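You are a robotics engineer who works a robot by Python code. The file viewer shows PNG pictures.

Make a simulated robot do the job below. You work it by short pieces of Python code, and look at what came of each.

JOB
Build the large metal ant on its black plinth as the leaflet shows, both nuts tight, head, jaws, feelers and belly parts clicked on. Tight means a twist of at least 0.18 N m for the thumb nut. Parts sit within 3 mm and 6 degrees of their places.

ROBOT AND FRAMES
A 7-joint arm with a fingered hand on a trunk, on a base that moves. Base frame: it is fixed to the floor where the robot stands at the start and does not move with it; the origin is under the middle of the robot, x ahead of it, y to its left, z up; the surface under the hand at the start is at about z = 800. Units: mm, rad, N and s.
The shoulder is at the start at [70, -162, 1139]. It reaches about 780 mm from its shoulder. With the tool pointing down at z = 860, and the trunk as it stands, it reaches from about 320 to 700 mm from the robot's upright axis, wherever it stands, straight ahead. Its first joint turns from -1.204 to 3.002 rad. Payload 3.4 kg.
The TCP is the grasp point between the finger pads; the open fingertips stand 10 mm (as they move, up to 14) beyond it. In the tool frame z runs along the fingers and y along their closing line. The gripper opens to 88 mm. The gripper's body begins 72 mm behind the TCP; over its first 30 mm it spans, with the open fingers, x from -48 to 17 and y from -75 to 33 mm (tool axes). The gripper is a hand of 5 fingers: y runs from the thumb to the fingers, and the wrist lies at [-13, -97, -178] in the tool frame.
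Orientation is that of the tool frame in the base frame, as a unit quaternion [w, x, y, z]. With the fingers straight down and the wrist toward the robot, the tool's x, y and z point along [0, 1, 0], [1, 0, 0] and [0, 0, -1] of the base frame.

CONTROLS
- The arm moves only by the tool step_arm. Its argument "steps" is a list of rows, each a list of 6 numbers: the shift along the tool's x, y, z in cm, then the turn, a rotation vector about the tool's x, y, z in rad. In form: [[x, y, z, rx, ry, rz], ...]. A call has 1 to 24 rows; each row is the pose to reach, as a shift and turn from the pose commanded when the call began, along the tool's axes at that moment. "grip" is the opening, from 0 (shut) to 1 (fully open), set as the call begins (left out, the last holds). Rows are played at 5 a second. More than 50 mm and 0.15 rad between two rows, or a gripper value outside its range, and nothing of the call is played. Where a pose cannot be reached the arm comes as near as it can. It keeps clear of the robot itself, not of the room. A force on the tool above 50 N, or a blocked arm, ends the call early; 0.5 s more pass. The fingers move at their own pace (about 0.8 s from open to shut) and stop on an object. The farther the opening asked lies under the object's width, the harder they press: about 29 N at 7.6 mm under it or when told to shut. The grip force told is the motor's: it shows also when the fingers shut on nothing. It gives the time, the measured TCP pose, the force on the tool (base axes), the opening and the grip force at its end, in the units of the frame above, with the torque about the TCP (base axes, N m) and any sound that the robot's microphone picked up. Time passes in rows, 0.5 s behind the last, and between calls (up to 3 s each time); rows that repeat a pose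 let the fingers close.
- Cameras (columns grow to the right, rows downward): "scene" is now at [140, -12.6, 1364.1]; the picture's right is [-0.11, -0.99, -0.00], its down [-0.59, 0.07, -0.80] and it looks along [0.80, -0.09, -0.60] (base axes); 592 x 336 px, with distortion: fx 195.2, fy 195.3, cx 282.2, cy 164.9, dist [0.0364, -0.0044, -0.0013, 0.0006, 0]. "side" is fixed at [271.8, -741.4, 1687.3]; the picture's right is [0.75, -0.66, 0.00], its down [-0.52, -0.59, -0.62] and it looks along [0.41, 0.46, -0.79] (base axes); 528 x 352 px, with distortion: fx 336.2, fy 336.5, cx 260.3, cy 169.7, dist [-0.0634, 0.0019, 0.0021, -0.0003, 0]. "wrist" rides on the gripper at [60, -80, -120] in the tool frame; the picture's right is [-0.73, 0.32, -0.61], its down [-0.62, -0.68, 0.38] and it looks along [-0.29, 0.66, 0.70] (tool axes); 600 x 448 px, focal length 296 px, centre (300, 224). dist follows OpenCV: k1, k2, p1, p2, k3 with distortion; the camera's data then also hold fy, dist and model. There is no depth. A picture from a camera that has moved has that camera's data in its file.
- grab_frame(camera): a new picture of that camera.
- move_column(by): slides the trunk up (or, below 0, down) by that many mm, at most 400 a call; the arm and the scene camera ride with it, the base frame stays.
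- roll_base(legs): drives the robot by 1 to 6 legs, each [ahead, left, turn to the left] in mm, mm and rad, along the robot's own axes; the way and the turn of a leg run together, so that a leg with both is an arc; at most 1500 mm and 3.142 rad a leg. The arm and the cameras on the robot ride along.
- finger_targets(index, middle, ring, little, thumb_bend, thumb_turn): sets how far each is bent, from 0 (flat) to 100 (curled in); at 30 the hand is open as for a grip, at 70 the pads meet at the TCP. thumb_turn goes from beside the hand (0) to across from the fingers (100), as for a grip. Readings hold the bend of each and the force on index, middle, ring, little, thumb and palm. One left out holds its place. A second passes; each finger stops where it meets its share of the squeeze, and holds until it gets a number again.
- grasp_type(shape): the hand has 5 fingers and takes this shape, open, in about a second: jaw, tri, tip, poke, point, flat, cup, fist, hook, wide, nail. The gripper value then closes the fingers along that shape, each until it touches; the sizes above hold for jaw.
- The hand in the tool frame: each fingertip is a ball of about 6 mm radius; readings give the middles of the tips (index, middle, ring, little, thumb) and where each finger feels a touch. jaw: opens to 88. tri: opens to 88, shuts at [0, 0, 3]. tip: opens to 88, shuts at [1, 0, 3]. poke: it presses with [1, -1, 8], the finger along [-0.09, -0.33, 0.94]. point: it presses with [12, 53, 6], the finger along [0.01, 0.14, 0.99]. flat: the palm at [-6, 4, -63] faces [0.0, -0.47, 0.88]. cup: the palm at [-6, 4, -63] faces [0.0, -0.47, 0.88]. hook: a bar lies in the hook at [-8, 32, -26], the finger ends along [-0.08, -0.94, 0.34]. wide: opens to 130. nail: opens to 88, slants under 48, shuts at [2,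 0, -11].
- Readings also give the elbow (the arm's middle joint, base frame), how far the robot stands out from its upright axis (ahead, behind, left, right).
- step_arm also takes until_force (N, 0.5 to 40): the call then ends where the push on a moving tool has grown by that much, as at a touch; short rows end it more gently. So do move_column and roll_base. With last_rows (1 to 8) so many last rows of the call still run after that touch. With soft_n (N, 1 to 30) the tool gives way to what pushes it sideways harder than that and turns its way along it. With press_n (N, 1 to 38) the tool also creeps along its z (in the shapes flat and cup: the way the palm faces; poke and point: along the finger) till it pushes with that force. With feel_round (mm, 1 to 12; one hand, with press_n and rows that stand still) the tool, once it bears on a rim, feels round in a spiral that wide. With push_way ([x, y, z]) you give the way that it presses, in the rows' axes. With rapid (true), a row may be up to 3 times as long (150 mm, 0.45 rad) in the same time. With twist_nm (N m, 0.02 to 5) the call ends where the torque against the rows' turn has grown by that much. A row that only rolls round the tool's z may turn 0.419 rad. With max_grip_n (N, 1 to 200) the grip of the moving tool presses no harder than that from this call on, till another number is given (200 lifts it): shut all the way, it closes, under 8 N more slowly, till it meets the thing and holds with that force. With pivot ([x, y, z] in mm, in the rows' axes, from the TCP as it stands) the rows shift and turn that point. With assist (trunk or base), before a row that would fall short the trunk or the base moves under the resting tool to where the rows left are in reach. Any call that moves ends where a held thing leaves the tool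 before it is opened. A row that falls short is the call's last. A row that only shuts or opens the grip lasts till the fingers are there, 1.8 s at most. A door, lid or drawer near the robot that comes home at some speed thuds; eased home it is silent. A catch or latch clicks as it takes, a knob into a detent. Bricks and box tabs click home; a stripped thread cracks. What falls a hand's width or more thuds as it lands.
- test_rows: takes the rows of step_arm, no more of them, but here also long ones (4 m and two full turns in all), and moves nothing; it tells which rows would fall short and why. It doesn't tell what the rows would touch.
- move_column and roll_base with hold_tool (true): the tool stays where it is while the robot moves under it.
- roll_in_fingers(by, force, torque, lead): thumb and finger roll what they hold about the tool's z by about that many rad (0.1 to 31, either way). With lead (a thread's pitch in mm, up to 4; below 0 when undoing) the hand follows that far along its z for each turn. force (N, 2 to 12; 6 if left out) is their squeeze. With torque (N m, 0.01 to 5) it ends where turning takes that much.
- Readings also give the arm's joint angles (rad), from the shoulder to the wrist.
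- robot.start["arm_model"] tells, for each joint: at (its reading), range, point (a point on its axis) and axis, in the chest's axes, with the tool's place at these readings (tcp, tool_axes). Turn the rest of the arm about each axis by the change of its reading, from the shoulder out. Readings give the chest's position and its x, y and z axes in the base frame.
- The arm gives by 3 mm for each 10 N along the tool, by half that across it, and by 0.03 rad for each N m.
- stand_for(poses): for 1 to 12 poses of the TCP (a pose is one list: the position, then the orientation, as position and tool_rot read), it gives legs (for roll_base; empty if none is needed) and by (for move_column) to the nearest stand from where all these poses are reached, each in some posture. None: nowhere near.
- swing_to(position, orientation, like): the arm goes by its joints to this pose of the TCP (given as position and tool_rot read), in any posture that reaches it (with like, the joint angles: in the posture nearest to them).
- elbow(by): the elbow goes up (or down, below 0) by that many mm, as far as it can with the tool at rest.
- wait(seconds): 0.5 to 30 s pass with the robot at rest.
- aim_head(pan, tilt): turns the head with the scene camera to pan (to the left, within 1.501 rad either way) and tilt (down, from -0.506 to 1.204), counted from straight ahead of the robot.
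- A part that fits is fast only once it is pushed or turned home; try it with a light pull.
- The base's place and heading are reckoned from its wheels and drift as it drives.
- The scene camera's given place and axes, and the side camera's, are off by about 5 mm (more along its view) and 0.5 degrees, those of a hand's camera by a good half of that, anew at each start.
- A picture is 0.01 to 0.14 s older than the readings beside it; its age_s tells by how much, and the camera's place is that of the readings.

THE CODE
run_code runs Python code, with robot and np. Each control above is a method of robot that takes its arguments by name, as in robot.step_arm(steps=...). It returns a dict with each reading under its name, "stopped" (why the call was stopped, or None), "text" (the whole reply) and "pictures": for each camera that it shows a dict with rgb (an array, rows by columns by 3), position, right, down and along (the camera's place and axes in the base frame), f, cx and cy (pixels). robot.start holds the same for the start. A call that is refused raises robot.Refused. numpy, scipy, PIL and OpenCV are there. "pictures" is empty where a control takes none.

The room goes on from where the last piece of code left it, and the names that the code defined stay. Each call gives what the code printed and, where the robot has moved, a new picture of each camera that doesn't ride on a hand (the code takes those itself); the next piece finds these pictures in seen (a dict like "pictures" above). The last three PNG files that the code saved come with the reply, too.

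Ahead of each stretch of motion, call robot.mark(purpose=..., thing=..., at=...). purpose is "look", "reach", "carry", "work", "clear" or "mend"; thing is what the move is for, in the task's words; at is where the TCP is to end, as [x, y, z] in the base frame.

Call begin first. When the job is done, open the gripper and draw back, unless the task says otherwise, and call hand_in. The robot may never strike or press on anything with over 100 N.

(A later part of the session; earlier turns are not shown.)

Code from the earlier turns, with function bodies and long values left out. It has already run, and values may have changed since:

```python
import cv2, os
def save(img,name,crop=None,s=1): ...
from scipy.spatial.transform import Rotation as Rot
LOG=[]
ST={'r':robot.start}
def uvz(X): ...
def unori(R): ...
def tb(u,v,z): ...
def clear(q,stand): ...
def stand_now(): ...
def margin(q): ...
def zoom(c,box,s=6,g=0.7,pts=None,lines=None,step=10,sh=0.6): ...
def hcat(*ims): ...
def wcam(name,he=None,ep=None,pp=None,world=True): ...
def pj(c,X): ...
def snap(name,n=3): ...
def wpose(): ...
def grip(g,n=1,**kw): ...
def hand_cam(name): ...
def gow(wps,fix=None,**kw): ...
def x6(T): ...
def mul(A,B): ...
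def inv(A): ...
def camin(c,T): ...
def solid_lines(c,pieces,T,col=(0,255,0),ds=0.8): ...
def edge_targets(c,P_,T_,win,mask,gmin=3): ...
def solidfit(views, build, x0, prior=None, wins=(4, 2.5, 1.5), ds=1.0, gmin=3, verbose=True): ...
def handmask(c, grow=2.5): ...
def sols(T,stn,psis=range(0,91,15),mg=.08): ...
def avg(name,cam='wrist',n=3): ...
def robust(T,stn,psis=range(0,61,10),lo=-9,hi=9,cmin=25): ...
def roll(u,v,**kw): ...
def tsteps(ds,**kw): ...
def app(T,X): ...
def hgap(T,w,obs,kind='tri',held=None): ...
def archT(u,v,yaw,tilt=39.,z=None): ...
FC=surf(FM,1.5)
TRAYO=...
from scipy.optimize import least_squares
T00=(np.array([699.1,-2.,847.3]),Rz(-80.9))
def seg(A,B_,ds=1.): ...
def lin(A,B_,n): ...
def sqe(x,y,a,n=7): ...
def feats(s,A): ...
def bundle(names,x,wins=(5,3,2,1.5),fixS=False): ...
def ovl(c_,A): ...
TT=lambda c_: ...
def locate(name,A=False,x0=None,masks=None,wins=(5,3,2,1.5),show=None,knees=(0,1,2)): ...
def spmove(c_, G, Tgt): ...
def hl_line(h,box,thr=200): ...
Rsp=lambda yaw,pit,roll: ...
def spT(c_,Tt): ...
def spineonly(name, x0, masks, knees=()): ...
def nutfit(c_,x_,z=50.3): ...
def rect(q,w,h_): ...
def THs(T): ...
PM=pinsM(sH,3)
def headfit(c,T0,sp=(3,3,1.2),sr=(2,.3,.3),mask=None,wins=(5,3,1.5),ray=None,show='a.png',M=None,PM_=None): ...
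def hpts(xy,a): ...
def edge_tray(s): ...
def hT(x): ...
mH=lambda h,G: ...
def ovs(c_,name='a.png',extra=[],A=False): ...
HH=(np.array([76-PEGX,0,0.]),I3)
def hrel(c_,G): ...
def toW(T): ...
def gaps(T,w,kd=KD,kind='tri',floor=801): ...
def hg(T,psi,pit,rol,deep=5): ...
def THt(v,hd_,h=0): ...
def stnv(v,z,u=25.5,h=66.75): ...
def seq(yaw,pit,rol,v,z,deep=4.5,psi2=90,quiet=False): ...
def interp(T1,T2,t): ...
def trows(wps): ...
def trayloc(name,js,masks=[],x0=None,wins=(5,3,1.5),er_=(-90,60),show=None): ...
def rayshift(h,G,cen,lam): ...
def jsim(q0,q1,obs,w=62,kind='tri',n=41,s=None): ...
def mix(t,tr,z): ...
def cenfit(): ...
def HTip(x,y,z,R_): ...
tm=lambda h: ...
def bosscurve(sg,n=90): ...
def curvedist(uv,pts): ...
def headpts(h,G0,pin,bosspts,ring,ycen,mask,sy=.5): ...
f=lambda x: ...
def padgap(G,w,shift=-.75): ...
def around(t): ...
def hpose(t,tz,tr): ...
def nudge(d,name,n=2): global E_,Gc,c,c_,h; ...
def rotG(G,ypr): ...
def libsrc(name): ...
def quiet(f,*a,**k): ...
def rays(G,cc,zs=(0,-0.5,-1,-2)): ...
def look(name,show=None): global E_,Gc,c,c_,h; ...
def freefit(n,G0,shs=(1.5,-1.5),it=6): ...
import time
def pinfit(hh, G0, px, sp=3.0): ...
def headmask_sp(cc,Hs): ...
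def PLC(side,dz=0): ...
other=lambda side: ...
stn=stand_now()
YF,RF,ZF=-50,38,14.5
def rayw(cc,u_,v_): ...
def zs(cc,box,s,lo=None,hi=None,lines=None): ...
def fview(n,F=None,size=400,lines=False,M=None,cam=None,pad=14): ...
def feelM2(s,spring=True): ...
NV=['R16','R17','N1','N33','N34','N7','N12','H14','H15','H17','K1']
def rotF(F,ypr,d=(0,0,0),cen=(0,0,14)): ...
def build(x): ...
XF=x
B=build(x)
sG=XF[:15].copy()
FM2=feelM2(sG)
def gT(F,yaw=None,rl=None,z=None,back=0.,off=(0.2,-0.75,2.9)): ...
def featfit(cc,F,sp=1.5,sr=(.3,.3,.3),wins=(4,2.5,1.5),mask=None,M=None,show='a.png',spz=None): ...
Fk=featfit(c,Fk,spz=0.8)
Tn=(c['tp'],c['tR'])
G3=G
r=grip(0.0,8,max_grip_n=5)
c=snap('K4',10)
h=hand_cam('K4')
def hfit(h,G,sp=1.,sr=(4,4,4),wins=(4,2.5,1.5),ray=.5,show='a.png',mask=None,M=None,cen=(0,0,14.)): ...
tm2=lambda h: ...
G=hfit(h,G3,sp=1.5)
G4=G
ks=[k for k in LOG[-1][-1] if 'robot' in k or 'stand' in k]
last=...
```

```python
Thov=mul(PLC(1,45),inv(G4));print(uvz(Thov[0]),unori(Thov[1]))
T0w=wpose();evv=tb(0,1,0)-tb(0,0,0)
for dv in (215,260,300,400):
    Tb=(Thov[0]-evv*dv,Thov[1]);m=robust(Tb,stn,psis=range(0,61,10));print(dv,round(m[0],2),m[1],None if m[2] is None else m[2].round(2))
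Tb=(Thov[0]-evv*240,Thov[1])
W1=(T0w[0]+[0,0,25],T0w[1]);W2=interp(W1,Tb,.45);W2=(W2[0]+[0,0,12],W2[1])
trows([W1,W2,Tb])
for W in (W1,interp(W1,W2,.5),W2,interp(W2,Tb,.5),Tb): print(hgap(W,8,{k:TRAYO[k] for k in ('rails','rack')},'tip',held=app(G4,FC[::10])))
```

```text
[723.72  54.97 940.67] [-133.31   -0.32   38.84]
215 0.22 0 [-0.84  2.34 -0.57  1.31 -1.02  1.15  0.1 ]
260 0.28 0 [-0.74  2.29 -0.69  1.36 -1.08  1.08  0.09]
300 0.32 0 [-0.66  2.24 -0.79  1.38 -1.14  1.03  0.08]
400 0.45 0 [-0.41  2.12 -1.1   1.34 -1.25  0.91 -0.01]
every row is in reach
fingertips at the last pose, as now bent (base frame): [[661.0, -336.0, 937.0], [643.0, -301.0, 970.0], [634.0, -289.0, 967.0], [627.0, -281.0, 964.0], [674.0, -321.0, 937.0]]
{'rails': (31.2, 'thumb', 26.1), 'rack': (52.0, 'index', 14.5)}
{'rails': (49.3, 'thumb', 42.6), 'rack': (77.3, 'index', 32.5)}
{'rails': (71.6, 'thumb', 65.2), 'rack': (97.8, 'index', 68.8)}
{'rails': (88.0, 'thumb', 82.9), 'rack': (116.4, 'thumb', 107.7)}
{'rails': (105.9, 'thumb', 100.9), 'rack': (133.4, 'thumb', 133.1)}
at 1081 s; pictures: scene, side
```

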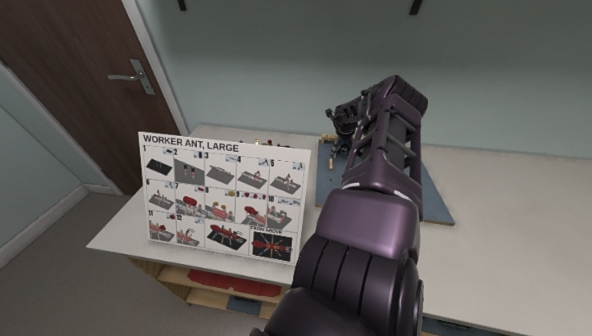

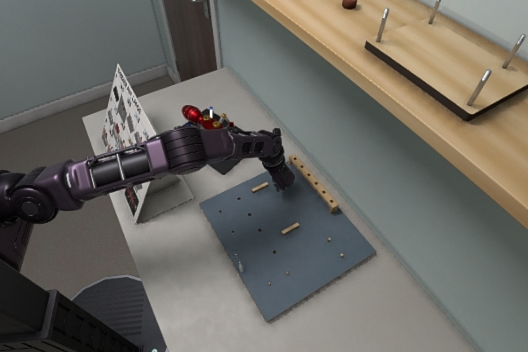

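```python
DV=280
Tb=(Thov[0]-evv*DV,Thov[1]);W2=interp(W1,Tb,.45);W2=(W2[0]+[0,0,12],W2[1])
s2_=stnv(-116.6+DV,1124)
for dz in (45,0): print([(ps,round(margin(q),2),round(clear(q,s2_))) for ps,q in sols(mul(PLC(1,dz),inv(G4)),s2_,(0,10,20,30,40)) if q[1]>1 and q[5]>0 and q[0]<1])
robot.mark(purpose="carry",thing="feeler",at=[float(v) for v in mul(PLC(1,0),inv(G4))[0]])
r=gow([W1,W2,Tb],v=22,w=0.11,fix=0)
c=snap('K5',10);h=hand_cam('K5');G5=hfit(h,G4,sp=1.);print(x6(mul(inv(G4),G5)).round(2))
```

```text
[(0, 0.3, 87), (10, 0.25, 86), (20, 0.14, 83)]
[(0, 0.31, 65), (10, 0.28, 64), (20, 0.17, 62)]
t 1084.5 F [-0.3, -0.3, -0.8] T [-0.04, 0.0, -0.04] w 6.6 ff 2.8 [2.9, 0.0, 0.1, 0.1, 3.0, 0.0] q [-0.831, 2.382, -0.853, 1.414, -0.878, 0.89, -0.012]
   > touch: [[-1.9, 6.1, 3.7], -, -, -, [0.4, -4.3, 1.3]]
   world [ 669.84 -353.93  940.6 ] [-133.22   -0.24   38.69] err [ 0.53  1.55 -0.07] psi -15 clear 80
solidfit n [158] median 0.24 
  x [-0.76 -0.22 -0.24 -1.02  2.49  4.74] 
  sd [0.19 0.31 0.34 0.72 0.71 0.48]
  G [ -9.24  -2.42  12.34  46.93 -31.37 157.2 ] grip pt [-0.39 -1.18  0.93]
[-1.31  0.89 -0.23 -1.02  2.49  4.74]
at 1085 s; pictures: scene, side, a.png
```

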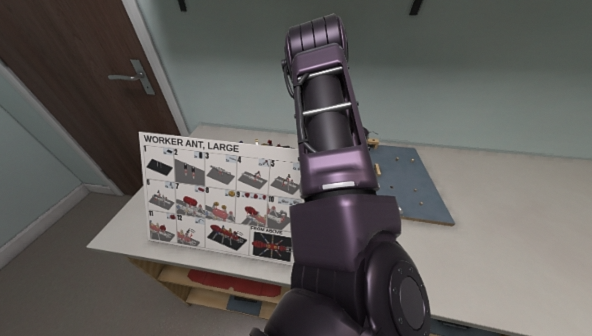

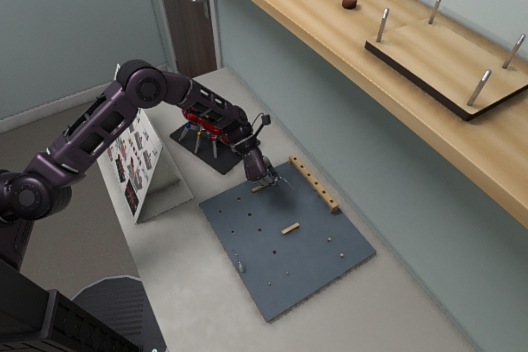

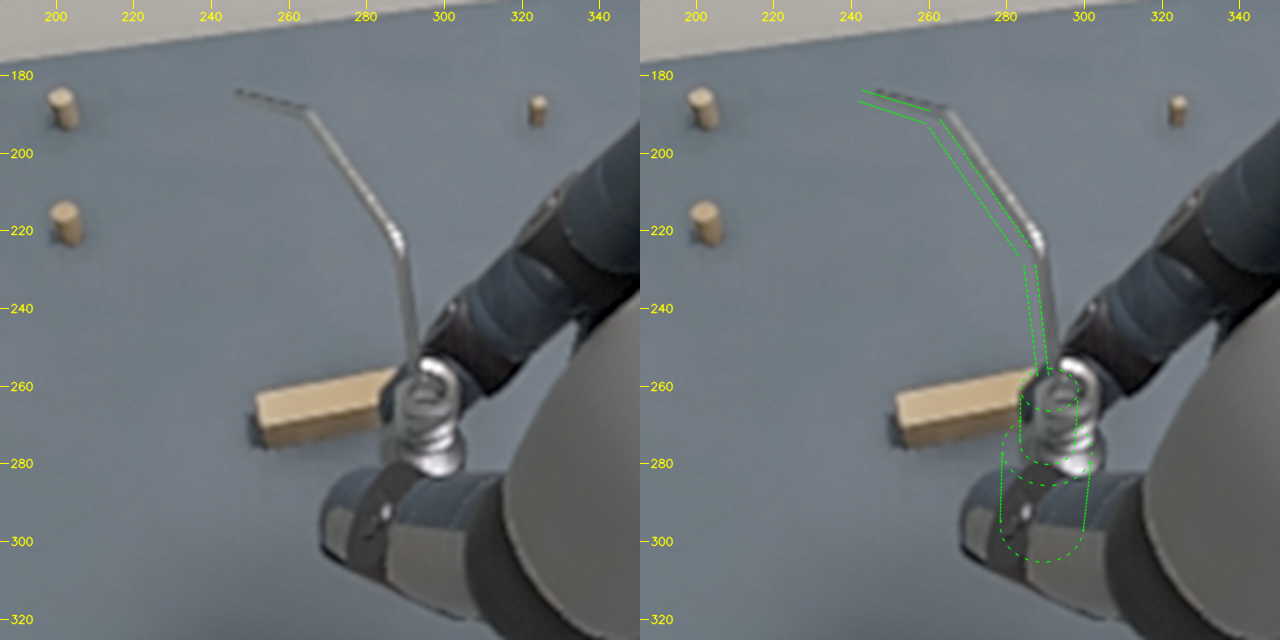

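```python
LM=np.array([(sG[10],0,sG[11]),(sG[8],0,sG[9]),(sG[6],0,sG[7]),(sG[4],0,sG[3]-.6)])
for n,G_ in (('K2',None),('K3',G3),('K4',G4)):
    if G_ is not None: print(n,pj(hand_cam(n),app(G_,LM)).round(1).tolist())
def lmfit(h,G,px,sp=1.,ray=.5,sr=20):
    cen=np.array([0,0,14.]);C=app(G,cen);d=C-h['position'];d/=np.linalg.norm(d);px=np.array(px,float);k=~np.isnan(px[:,0])
    s=least_squares(lambda x:np.r_[((pj(h,app(rotF(G,x[3:],x[:3]),LM))-px)[k]).ravel()/.7,x[:3]/sp,x[:3]@d/ray,x[3:]/sr],np.zeros(6));print('lm',s.x.round(1),s.fun[:8].round(1));return rotF(G,s.x[3:],s.x[:3])
G5=lmfit(h,G4,[(246.5,184.5),(265,189.5),(288.5,223),(296.3,259.5)])
G5=hfit(h,G5,sp=1.,wins=(2,1.5,1.2));print(x6(mul(inv(G4),G5)).round(2), 'tool rotvec',np.degrees(Rot.from_matrix(G5[1]@G4[1].T).as_rotvec()).round(1))
save(hcat(*[zs(hand_cam(n),(268,245,318,295),9) for n in ('K3','K4','K5')]),'b.png')
```

```text
K3 [[239.1, 181.8], [256.4, 190.6], [281.2, 228.8], [287.8, 262.1]]
K4 [[235.7, 183.4], [253.9, 191.8], [280.5, 229.4], [288.2, 262.3]]
lm [-1.7  1.2 -1.8 -1.9  4.4  4.8] [ 0.1  0.4 -0.3 -0.3  1.3  0.9 -2.1 -0.8]
solidfit n [261] median 0.31 
  x [-0.09  0.01 -0.09 -0.62  0.2  -1.17] 
  sd [0.16 0.27 0.32 0.62 0.45 0.35]
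  G [-10.74  -1.06  10.35  49.69 -32.6  154.64] grip pt [-1.44  0.31 -0.69]
[-2.39 -1.67  0.38 -2.5   4.68  3.55] tool rotvec [ 2.8 -1.4  5.6]
at 1085 s; pictures: a.png, b.png
```

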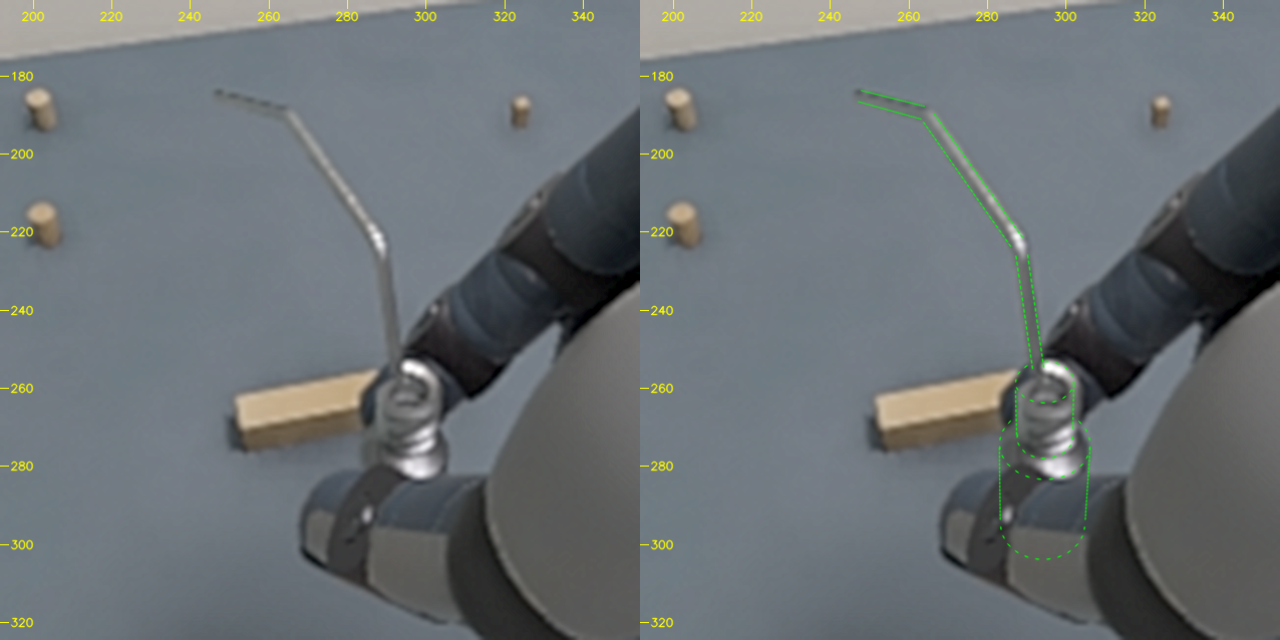

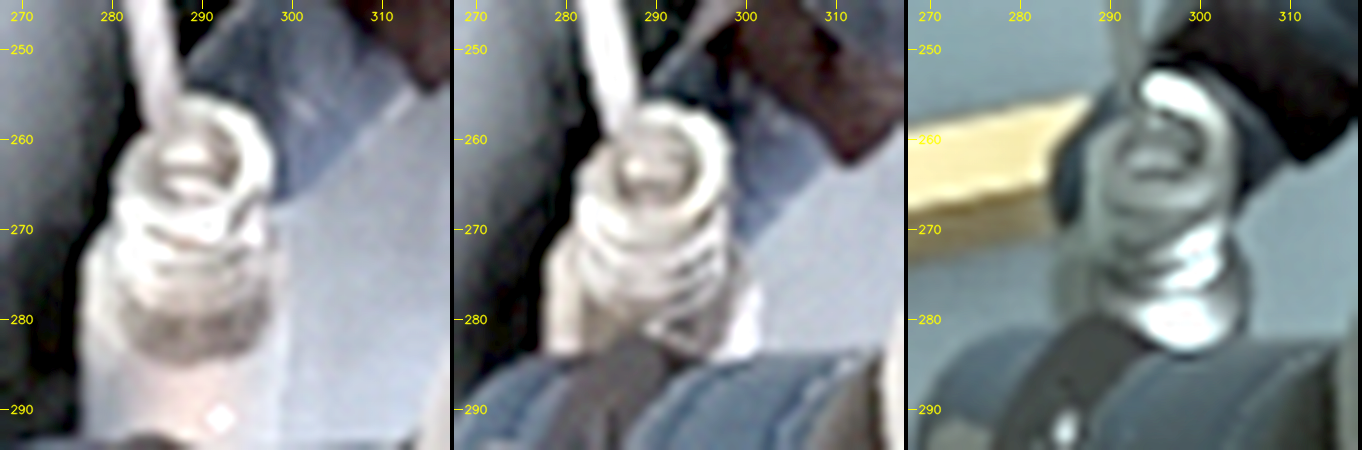

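```python
c=snap('K6',10);h=hand_cam('K6');G6=hfit(h,G5,sp=1.,wins=(2,1.5,1.2),show=None);print(x6(mul(inv(G5),G6)).round(2))
a=hand_cam('K5')['rgb'].astype(float);b=h['rgb'].astype(float);print(np.abs(a-b)[170:300,235:320].max(),np.abs(a-b)[170:300,235:320].mean())
print(ST['r']['fingertips'],ST['r']['bend'])
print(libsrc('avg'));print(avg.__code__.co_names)
```

```text
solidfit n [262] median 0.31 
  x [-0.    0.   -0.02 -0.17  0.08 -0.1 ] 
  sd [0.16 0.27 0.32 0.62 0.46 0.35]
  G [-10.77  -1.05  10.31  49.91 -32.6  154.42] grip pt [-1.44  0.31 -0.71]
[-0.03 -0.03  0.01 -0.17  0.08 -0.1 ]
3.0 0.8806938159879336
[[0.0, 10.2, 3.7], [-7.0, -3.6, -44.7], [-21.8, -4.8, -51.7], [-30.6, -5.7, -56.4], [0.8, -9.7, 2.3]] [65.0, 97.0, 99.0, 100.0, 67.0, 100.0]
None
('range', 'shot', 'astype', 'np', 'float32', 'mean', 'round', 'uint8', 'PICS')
at 1085 s; pictures: none, as the robot has not moved
```

```python
q=np.array(ST['r']['joint angles']);cl=[round(clear(q,stnv(v,stand_now()[3]))) for v in (-116,-50,20,90,163)];print(cl)
assert min(cl)>40
r=roll(25.5,-116.6+DV)
c=snap('K7',10);h=hand_cam('K7');G7=hfit(h,G6,sp=1.,wins=(3,2,1.5,1.2),show='a.png');print(x6(mul(inv(G6),G7)).round(2))
save(zoom(c,(0,0,600,448),2,step=50,lines=solid_lines(c,PM,mul(T00,HH),ds=.8)),'b.png')
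```

```text
[80, 81, 82, 83, 85]
t 1086.8 F [0.4, -0.1, -0.2] T [-0.01, -0.01, -0.02] w 5.5 ff 3.2 [2.9, 0.0, 0.0, 0.0, 3.1, 0.0] q [-0.831, 2.384, -0.855, 1.417, -0.878, 0.888, -0.012]
   > touch: [[-0.9, 5.1, 2.2], -, -, -, [-0.9, -5.3, 1.9]]
stand uv [  26.18  160.35 1123.4 ] hrel 65.01639897840204 elbow [510.1, 116.1, 1251.8]
   world [717.14 -91.75 940.5 ] [721.7  43.  940.5] [-133.57   -0.2    38.59] stand [  27.13  155.25   66.46 1123.4 ]
   corrected stand [  27.13  160.41   66.46 1123.4 ]
solidfit n [196] median 0.40 
  x [-0.09  0.12  0.15  0.4  -1.13 -0.99] 
  sd [0.18 0.28 0.33 0.75 0.58 0.4 ]
  G [-10.84  -0.57  10.52  48.92 -31.74 153.97] grip pt [-1.54  0.41 -0.56]
[ 0.38 -0.33 -0.16  0.4  -1.13 -0.99]
at 1087 s; pictures: scene, side, a.png, b.png
```

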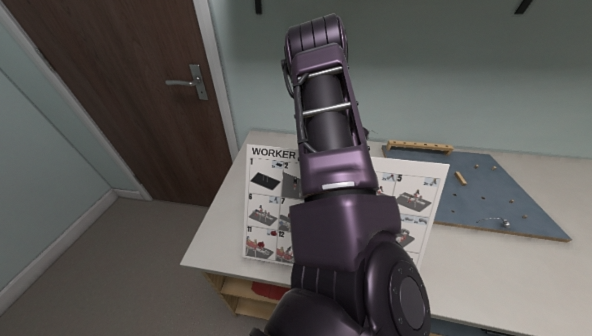

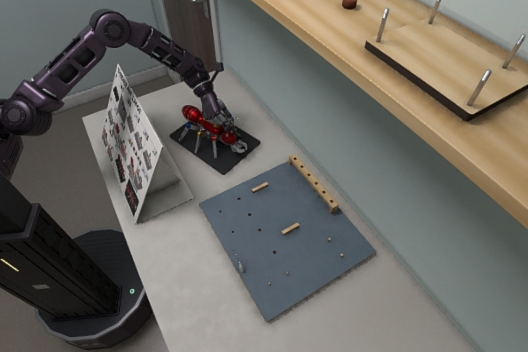

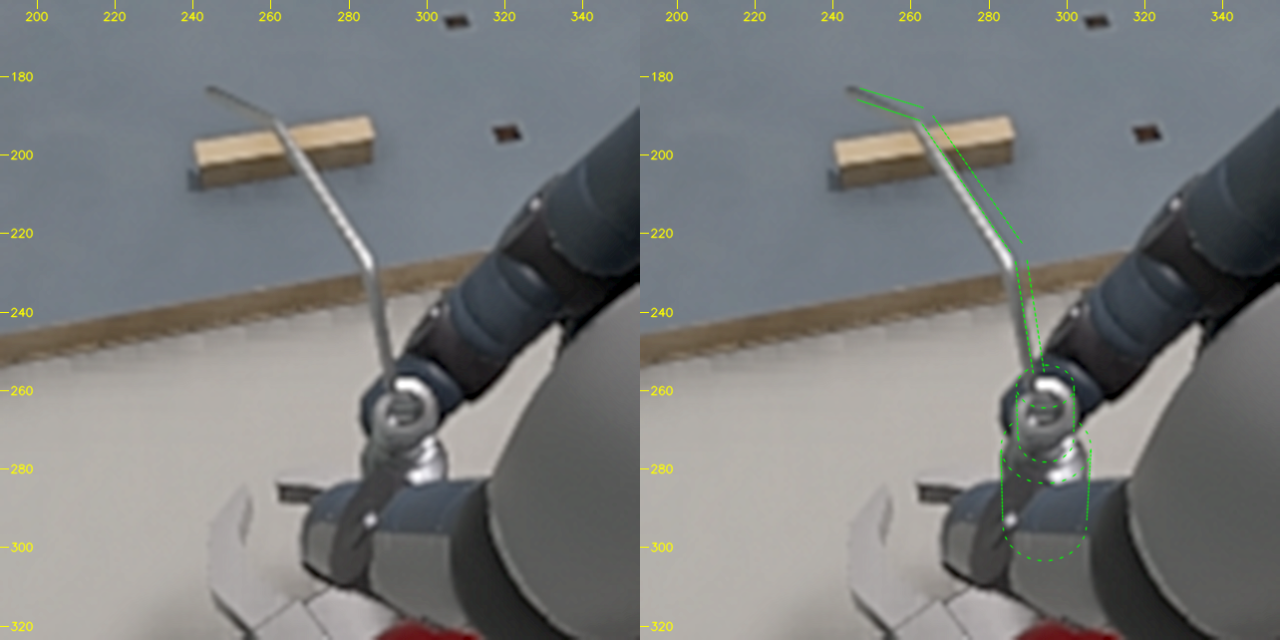

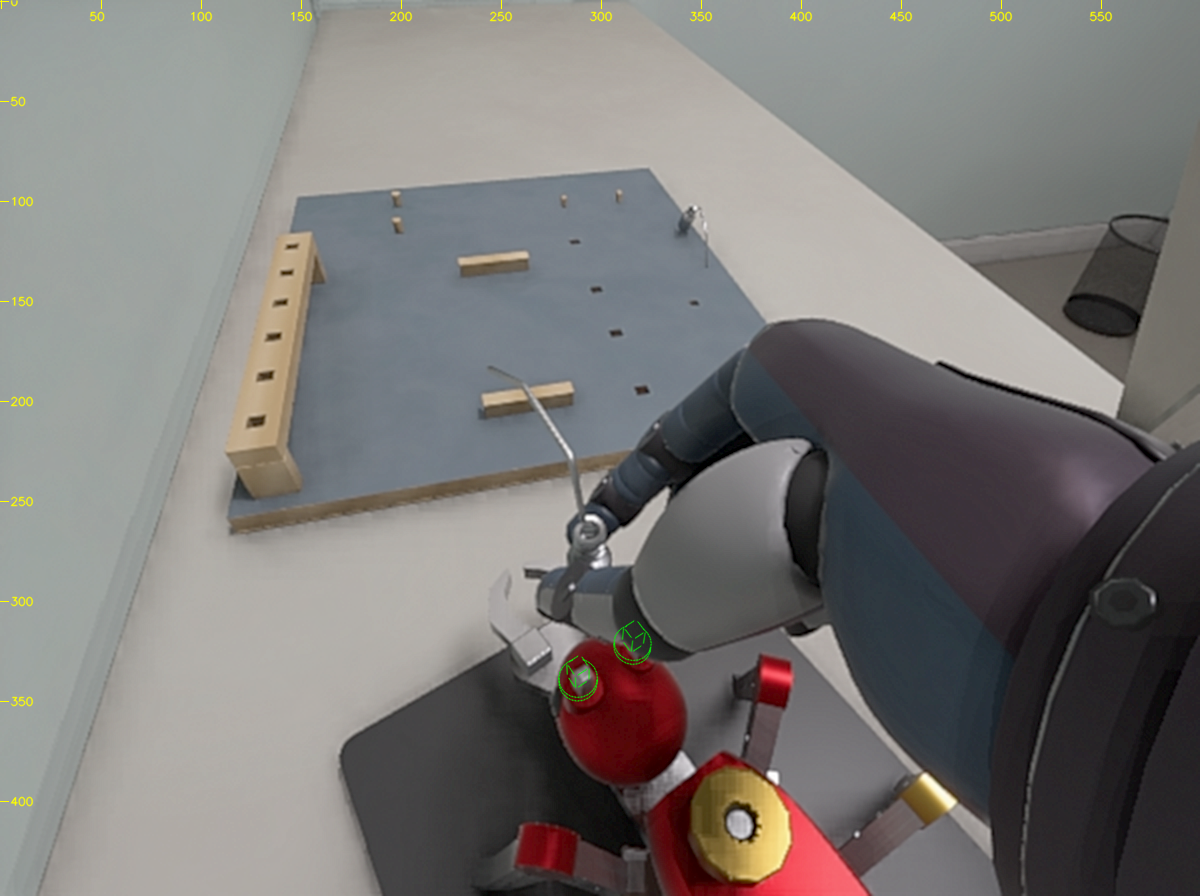

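```python
save(hcat(*[zoom(hand_cam(n),(265,240,320,310),8,step=5) for n in ('K4','K5','K7')]),'a.png')
save(hcat(*[zoom(hand_cam(n),(225,170,305,260),6,step=10) for n in ('K4','K5','K7')]),'b.png')
print(ST['r']['fingertips'],ST['r']['bend'])
```

```text
[[1.0, 9.3, 2.8], [-7.0, -3.6, -44.7], [-21.8, -4.8, -51.7], [-30.6, -5.7, -56.4], [0.2, -9.8, 2.0]] [67.0, 97.0, 99.0, 100.0, 68.0, 100.0]
at 1087 s; pictures: a.png, b.png
```

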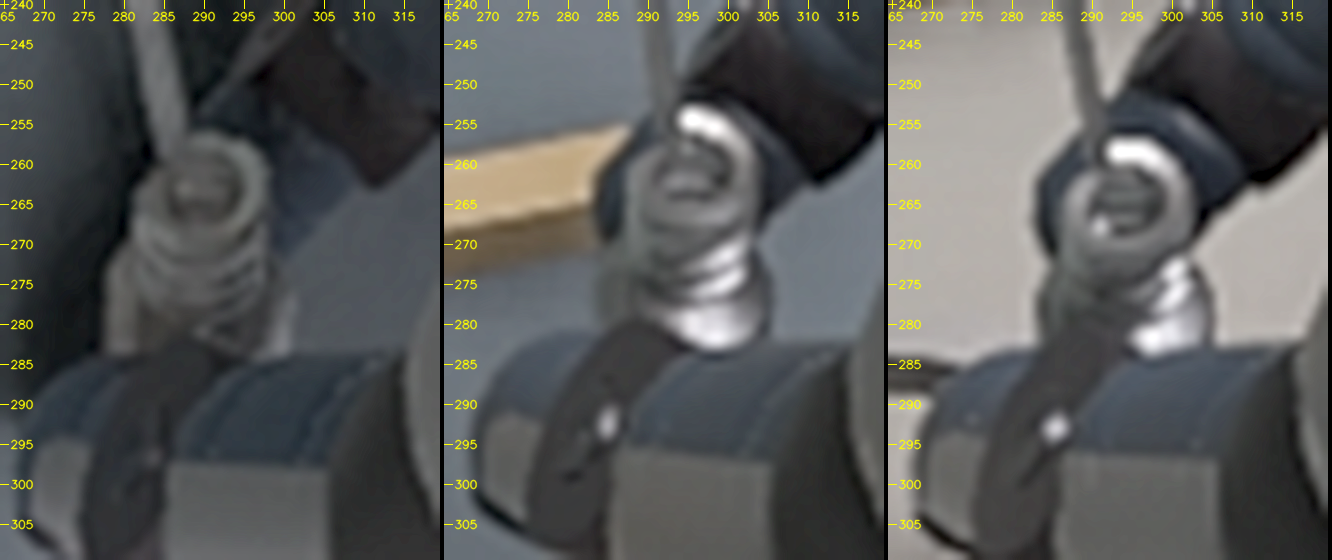

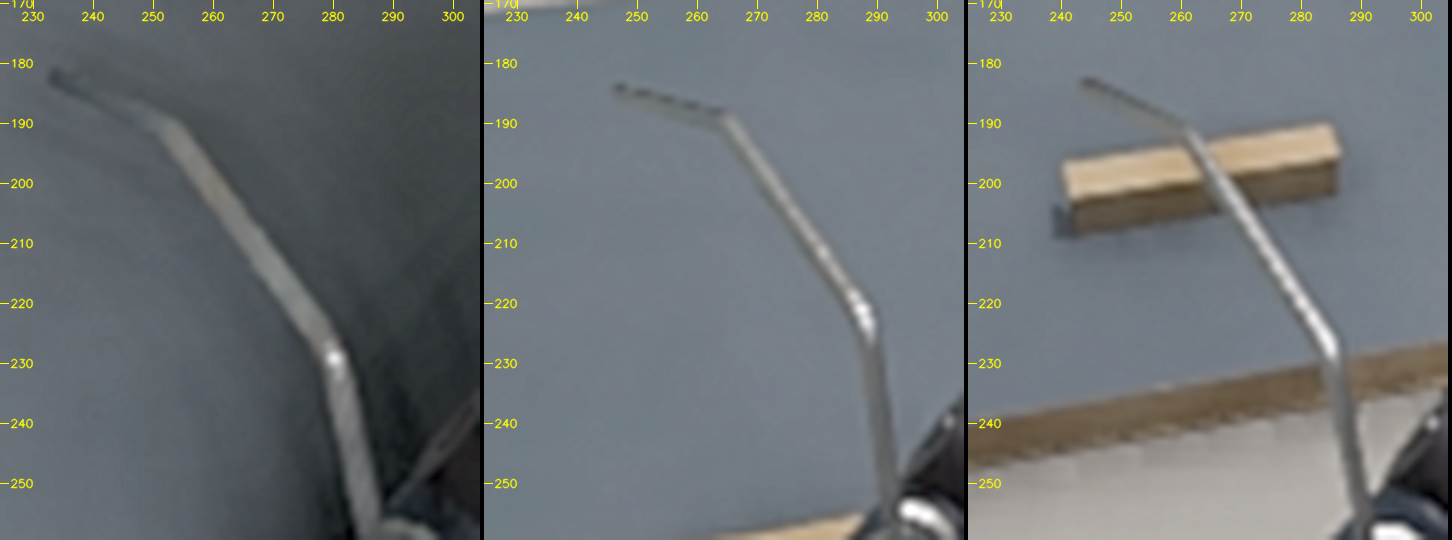

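```python
def tube_center(p):
    # p: Rh, pitch, ztop, phase(deg), lean, rw, w0x,w0y, ax,az,kx,kz,tx,tz
    Rh,pit,zt,ph,ln,rw,w0x,w0y,ax,az,kx,kz,tx,tz=p
    a=np.linspace(0,3.3*2*np.pi,100);z=zt-pit*a/2/np.pi;an=np.radians(ph)-a
    Hx=np.c_[Rh*np.cos(an)+ln*(z-17.7)/11.5,Rh*np.sin(an),z]
    segs=[Hx]+[np.linspace(A,B_,n) for A,B_,n in [((w0x,w0y,29.2),(ax,0,az),22),((ax,0,az),(kx,0,kz),30),((kx,0,kz),(tx,0,tz),24)]]
    return segs
def feel_pts(p,cam,RS=5.98,LS=17.67):
    # silhouette points (F frame), tangents, labels
    P=[];T_=[];L=[];rw=p[5]
    for k,S in enumerate(tube_center(p)):
        t=np.gradient(S,axis=0);t/=np.linalg.norm(t,axis=1)[:,None]
        if k>0: S=S[1:-1];t=t[1:-1]
        v=S-cam;n=np.cross(t,v);n/=np.linalg.norm(n,axis=1)[:,None]
        for s in (1,-1): P.append(S+s*rw*n);T_.append(t);L+=[k]*len(S)
    a=np.linspace(0,2*np.pi,48,endpoint=False)
    for z,r_,lb in ((LS-.25,RS-.1,4),(0.1,RS-.05,5)): P.append(np.c_[r_*np.cos(a),r_*np.sin(a),0*a+z]);T_.append(np.c_[-np.sin(a),np.cos(a),0*a]);L+=[lb]*48
    az=np.arctan2(cam[1],cam[0]);da=np.arccos(min(.99,RS/np.hypot(*cam[:2])));zz=np.linspace(.8,LS-1,20)
    for s in (1,-1): P.append(np.c_[RS*np.cos(az+s*da)+0*zz,RS*np.sin(az+s*da)+0*zz,zz]);T_.append(np.tile([0,0,1.],(20,1)));L+=[6]*20
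    return np.vstack(P),np.vstack(T_),np.array(L)
def feel_vis(p,cam,P,L,RS=5.98,LS=17.67,outer=False):
    segs=tube_center(p);C=np.vstack([np.vstack([S,(S[1:]+S[:-1])/2]) for S in segs]);rw=p[5]
    d=cam-P;d/=np.linalg.norm(d,axis=1)[:,None];W=C[None]-P[:,None];t=(W*d[:,None]).sum(-1);dist=np.linalg.norm(W-t[...,None]*d[:,None],axis=-1)
    ok=~((t>1.0)&(dist<rw+.15)).any(1)
    ts=np.arange(.6,40,.4);Q=P[:,None]+d[:,None]*ts[None,:,None];ok&=~((np.hypot(Q[...,0],Q[...,1])<RS-.12)&(Q[...,2]>0.2)&(Q[...,2]<LS-.3)).any(1)
    ok&=~((L==0)&(P[:,2]<LS+.3))
    behind=((t<-1.0)&(dist<rw+.1)).any(1)
    return ok,behind
pH=np.array([2.85,3.2,29.2,0,.45,.85,1.84,0,6.67,46.75,31.88,50.96,56.3,39.6])
def flines(cc,F,p=None,col=(0,255,0)):
    p=pH if p is None else p;cam=camin(cc,F);P,T_,L=feel_pts(p,cam);ok,bh=feel_vis(p,cam,P,L);P=P[ok];T_=T_[ok]
    return [(np.array([i,j]),col) for i,j in zip(pj(cc,app(F,P-T_*.15)),pj(cc,app(F,P+T_*.15)))]
def sview(cc,F,p=None,size=420,w=13,cen=(0,0,23),lines=True):
    u_=pj(cc,app(F,cen));w_=296*w/((app(F,cen)-cc['position'])@cc['along']);b=(u_[0]-w_,u_[1]-w_,u_[0]+w_,u_[1]+w_)
    return cv2.resize(np.array(zoom(cc,b,size/2/w_,lines=flines(cc,F,p) if lines else None,step=10)),(size,size))
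FV={n:B[i][1] for i,n in enumerate(NV)}
ns=['R17','N34','N12']
save(np.vstack([np.hstack([sview(wcam(n),FV[n],lines=l) for n in ns]) for l in (False,True)]),'a.png')
```

```text
at 1087 s; pictures: a.png
```

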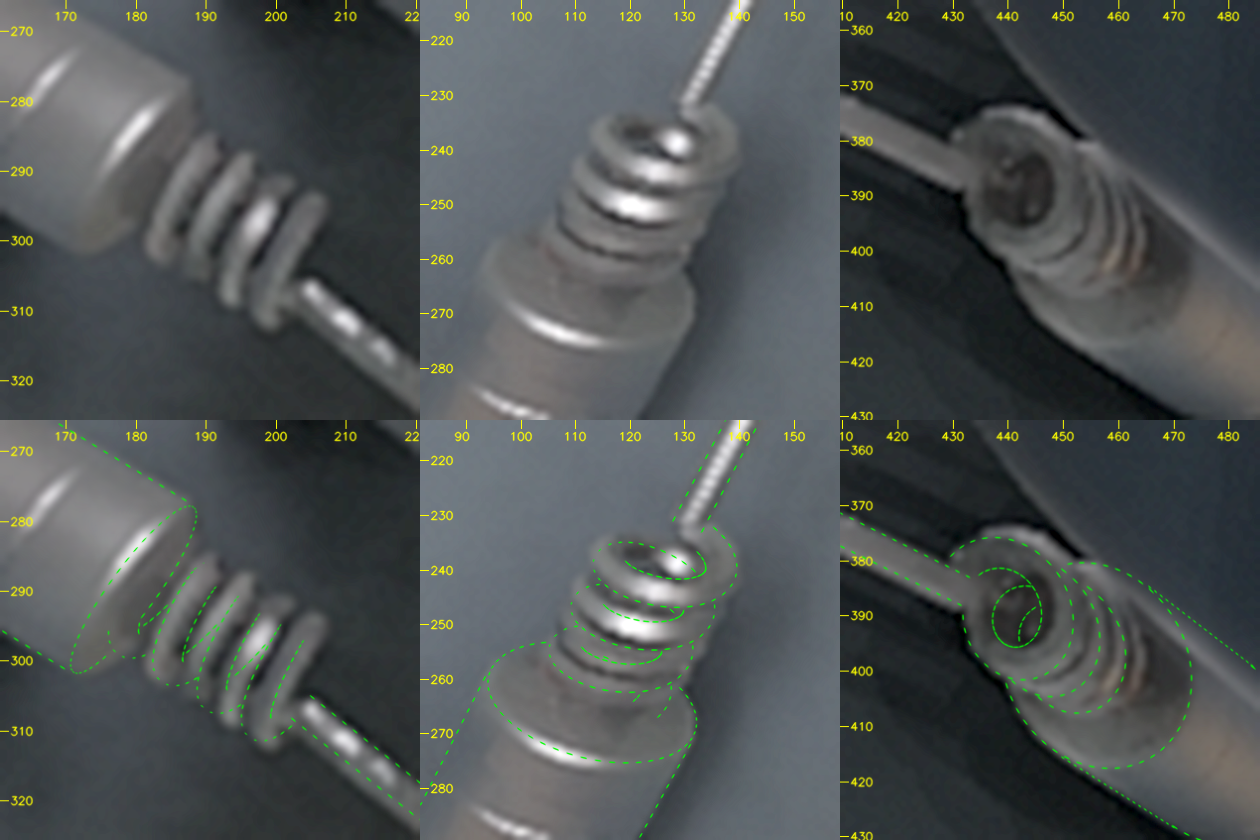

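```python
def tube_center(p):
    Rh,pit,zt,ph,ln,rw,w0x,w0y,ax,az,kx,kz,tx,tz,lny,ox,oy=p
    a=np.linspace(0,3.3*2*np.pi,100);z=zt-pit*a/2/np.pi;an=np.radians(ph)-a
    Hx=np.c_[Rh*np.cos(an)+ox+ln*(z-17.7)/11.5,Rh*np.sin(an)+oy+lny*(z-17.7)/11.5,z]
    return [Hx]+[np.linspace(A,B_,n) for A,B_,n in [((w0x,w0y,29.2),(ax,0,az),22),((ax,0,az),(kx,0,kz),30),((kx,0,kz),(tx,0,tz),24)]]
def feel_vis(p,cam,P,L,RS=5.98,LS=17.67):
    segs=tube_center(p);C=np.vstack([np.vstack([S,(S[1:]+S[:-1])/2]) for S in segs]);rw=p[5]
    d=cam-P;d/=np.linalg.norm(d,axis=1)[:,None];W=C[None]-P[:,None];t=(W*d[:,None]).sum(-1);dist=np.linalg.norm(W-t[...,None]*d[:,None],axis=-1)
    ok=~((t>.8)&(dist<rw-.06)).any(1)
    ts=np.arange(.6,40,.4);Q=P[:,None]+d[:,None]*ts[None,:,None];ok&=~((np.hypot(Q[...,0],Q[...,1])<RS-.12)&(Q[...,2]>0.2)&(Q[...,2]<LS-.3)).any(1)
    ok&=~((L==0)&(P[:,2]<LS+.3));behind=((t<-.8)&(dist<rw-.06)).any(1)
    return ok,behind
pH=np.array([2.9,3.1,29.4,0,.45,.87,1.84,0,6.67,46.75,31.88,50.96,56.3,39.6,0,0,0])
def tubefit(views,build,x0,prior,wins=(2,1.5,1.2),gmin=3,wb=.5,verbose=True,skip=()):
    x=np.array(x0,float)
    for win in wins:
        Bx=build(x);S=[]
        for (cc,m),(p,F) in zip(views,Bx):
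            cam=camin(cc,F);P,T_,L=feel_pts(p,cam);ok,bh=feel_vis(p,cam,P,L);e=edge_targets(cc,app(F,P),T_@F[1].T,win,m,gmin);ok=ok&e[0]&~np.isin(L,skip)
            S.append((cam,ok,e[1][ok],e[2][ok],np.where(bh,wb,1.)[ok]))
        def raw(y): return np.concatenate([((pj(cc,app(F,feel_pts(p,s[0])[0][s[1]]))-s[2])*s[3]).sum(1) for (cc,m),(p,F),s in zip(views,build(y),S)])
        wt=np.concatenate([s[4] for s in S])
        def g(y): r_=raw(y)/.5;return np.r_[np.sign(r_)*np.sqrt(np.log1p(r_**2/1.5)*1.5)*.5*wt,prior(y)]
        sol=least_squares(g,x,x_scale='jac',max_nfev=12);x=sol.x
    sd=np.sqrt(np.diag(np.linalg.pinv(sol.jac.T@sol.jac)))
    if verbose: print('tubefit n',[int(s[1].sum()) for s in S],'med %.2f'%np.median(np.abs(raw(x))),'\n  x',x.round(2),'\n  sd',sd.round(2))
    return x
NV2=['R16','R17','N1','N33','N34','N7','N12','H15','H17','K1','K2','K3']
F1o=archT(759.6,-162.15,-10.5,38.7,819.2)
D2=[XF[18+3*NV.index(n):21+3*NV.index(n)] for n in NV2[:-2]]+[app(Fk,(0,0,14))-app(F1o,(0,0,14))-np.array([.17,.97,-.18]),app(Fk,(0,0,14))-app(F1o,(0,0,14))]
CV2=[(wcam(n),handmask(wcam(n),1.)) for n in NV2]
x0=np.r_[pH,XF[15:18],np.ravel(D2)]
sp_=np.array([.3,.3,.5,15,.5,.02,.5,.3,.5,.5,.5,.5,.3,.3,.5,.3,.3])
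t0=time.time()
XG=tubefit(CV2,lambda x:[(x[:17],rotF(F1o,x[17:20],x[20+3*i:23+3*i])) for i in range(len(NV2))],x0,lambda x:np.r_[(x[:17]-pH)/sp_,x[17:20]/3,x[20:]/1.],wins=(2,1.5,1.2,1.2));print(time.time()-t0)
FV2={n:rotF(F1o,XG[17:20],XG[20+3*i:23+3*i]) for i,n in enumerate(NV2)}
ns=['R17','N34','N12','K3']
save(np.vstack([np.hstack([sview(wcam(n),FV2[n],p=XG[:17],lines=l,size=380) for n in ns]) for l in (False,True)]),'a.png')
```

```text
tubefit n [229, 319, 320, 263, 246, 182, 203, 229, 216, 304, 262, 246] med 0.31 
  x [ 2.98  2.97 29.08  7.45  0.39  0.9   2.53  0.09  7.5  46.89 31.79 50.87 56.27 39.54 -0.18 -0.12  0.06 -0.35 -0.8  -0.25 -0.4   0.64 -0.23 -0.38
  1.24  0.04 -0.04  0.39  0.41  0.24 -0.15 -0.25  0.01 -0.53  0.09  0.74 -0.43  0.15  0.83  0.57 -0.38 -0.31 -0.12 -0.22 -0.31  0.11  0.02  0.34
 -0.93  0.32  0.44 -1.23  0.95  0.65 -0.51  0.13] 
  sd [0.03 0.04 0.09 1.29 0.21 0.01 0.19 0.07 0.22 0.14 0.29 0.17 0.28 0.21 0.14 0.14 0.09 0.12 0.21 0.08 0.33 0.13 0.43 0.27 0.13 0.3  0.13 0.2  0.49
 0.17 0.06 0.63 0.14 0.05 0.44 0.21 0.15 0.75 0.18 0.1  0.59 0.24 0.39 0.54 0.28 0.5  0.52 0.18 0.09 0.84 0.12 0.18 0.61 0.11 0.19 0.57]
74.09253287315369
at 1087 s; pictures: a.png
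```

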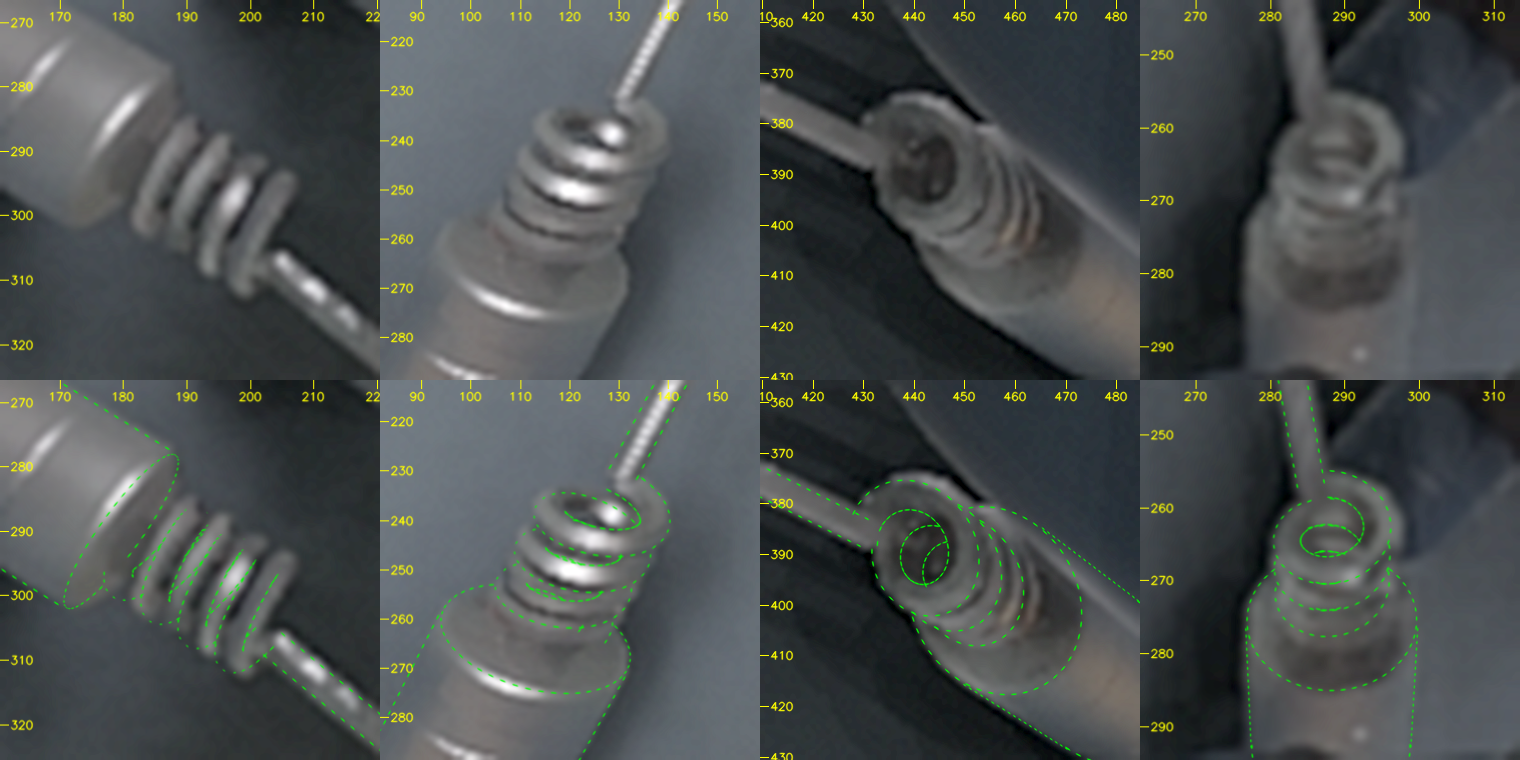

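```python
x0=XG.copy();x0[0]=3.25;x0[16]=-0.2;x0[14]=-0.1;x0[15]=-0.1;x0[4]=0.2;x0[5]=.85
pH0=x0[:17].copy()
XG=tubefit(CV2,lambda x:[(x[:17],rotF(F1o,x[17:20],x[20+3*i:23+3*i])) for i in range(len(NV2))],x0,lambda x:np.r_[(x[:17]-pH0)/sp_,x[17:20]/3,x[20:]/1.],wins=(1.2,1.0,1.0),wb=.3)
FV2={n:rotF(F1o,XG[17:20],XG[20+3*i:23+3*i]) for i,n in enumerate(NV2)}
save(np.vstack([np.hstack([sview(wcam(n),FV2[n],p=XG[:17],lines=l,size=380) for n in ns]) for l in (False,True)]),'a.png')
save(np.vstack([np.hstack([sview(wcam(n),FV2[n],p=XG[:17],lines=l,size=380,cen=(12,0,44),w=16) for n in ['R17','N1','N12','K3']]) for l in (False,True)]),'b.png')
```

```text
tubefit n [205, 302, 318, 253, 228, 185, 200, 219, 198, 303, 265, 229] med 0.28 
  x [ 3.25  3.08 29.34  5.63  0.24  0.89  2.69  0.08  7.77 46.86 31.9  50.69 56.18 39.35 -0.06 -0.27 -0.19 -0.36 -1.09 -0.25 -0.45  0.63 -0.15 -0.49
  1.22  0.13 -0.11  0.48  0.64  0.24 -0.18  0.21  0.   -0.52 -0.04  0.65 -0.41  0.17  0.79  0.59 -0.34 -0.36 -0.13 -0.27 -0.2  -0.1  -0.15  0.37
 -0.93  0.18  0.46 -1.33  0.79  0.64 -0.54  0.07] 
  sd [0.03 0.04 0.09 2.51 0.2  0.01 0.19 0.07 0.22 0.14 0.29 0.17 0.28 0.21 0.14 0.14 0.09 0.12 0.22 0.08 0.34 0.13 0.44 0.27 0.13 0.29 0.13 0.2  0.49
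 0.16 0.05 0.57 0.14 0.05 0.44 0.21 0.15 0.74 0.18 0.1  0.59 0.23 0.39 0.54 0.28 0.51 0.53 0.18 0.09 0.84 0.12 0.19 0.61 0.12 0.2  0.59]
at 1087 s; pictures: a.png, b.png
```

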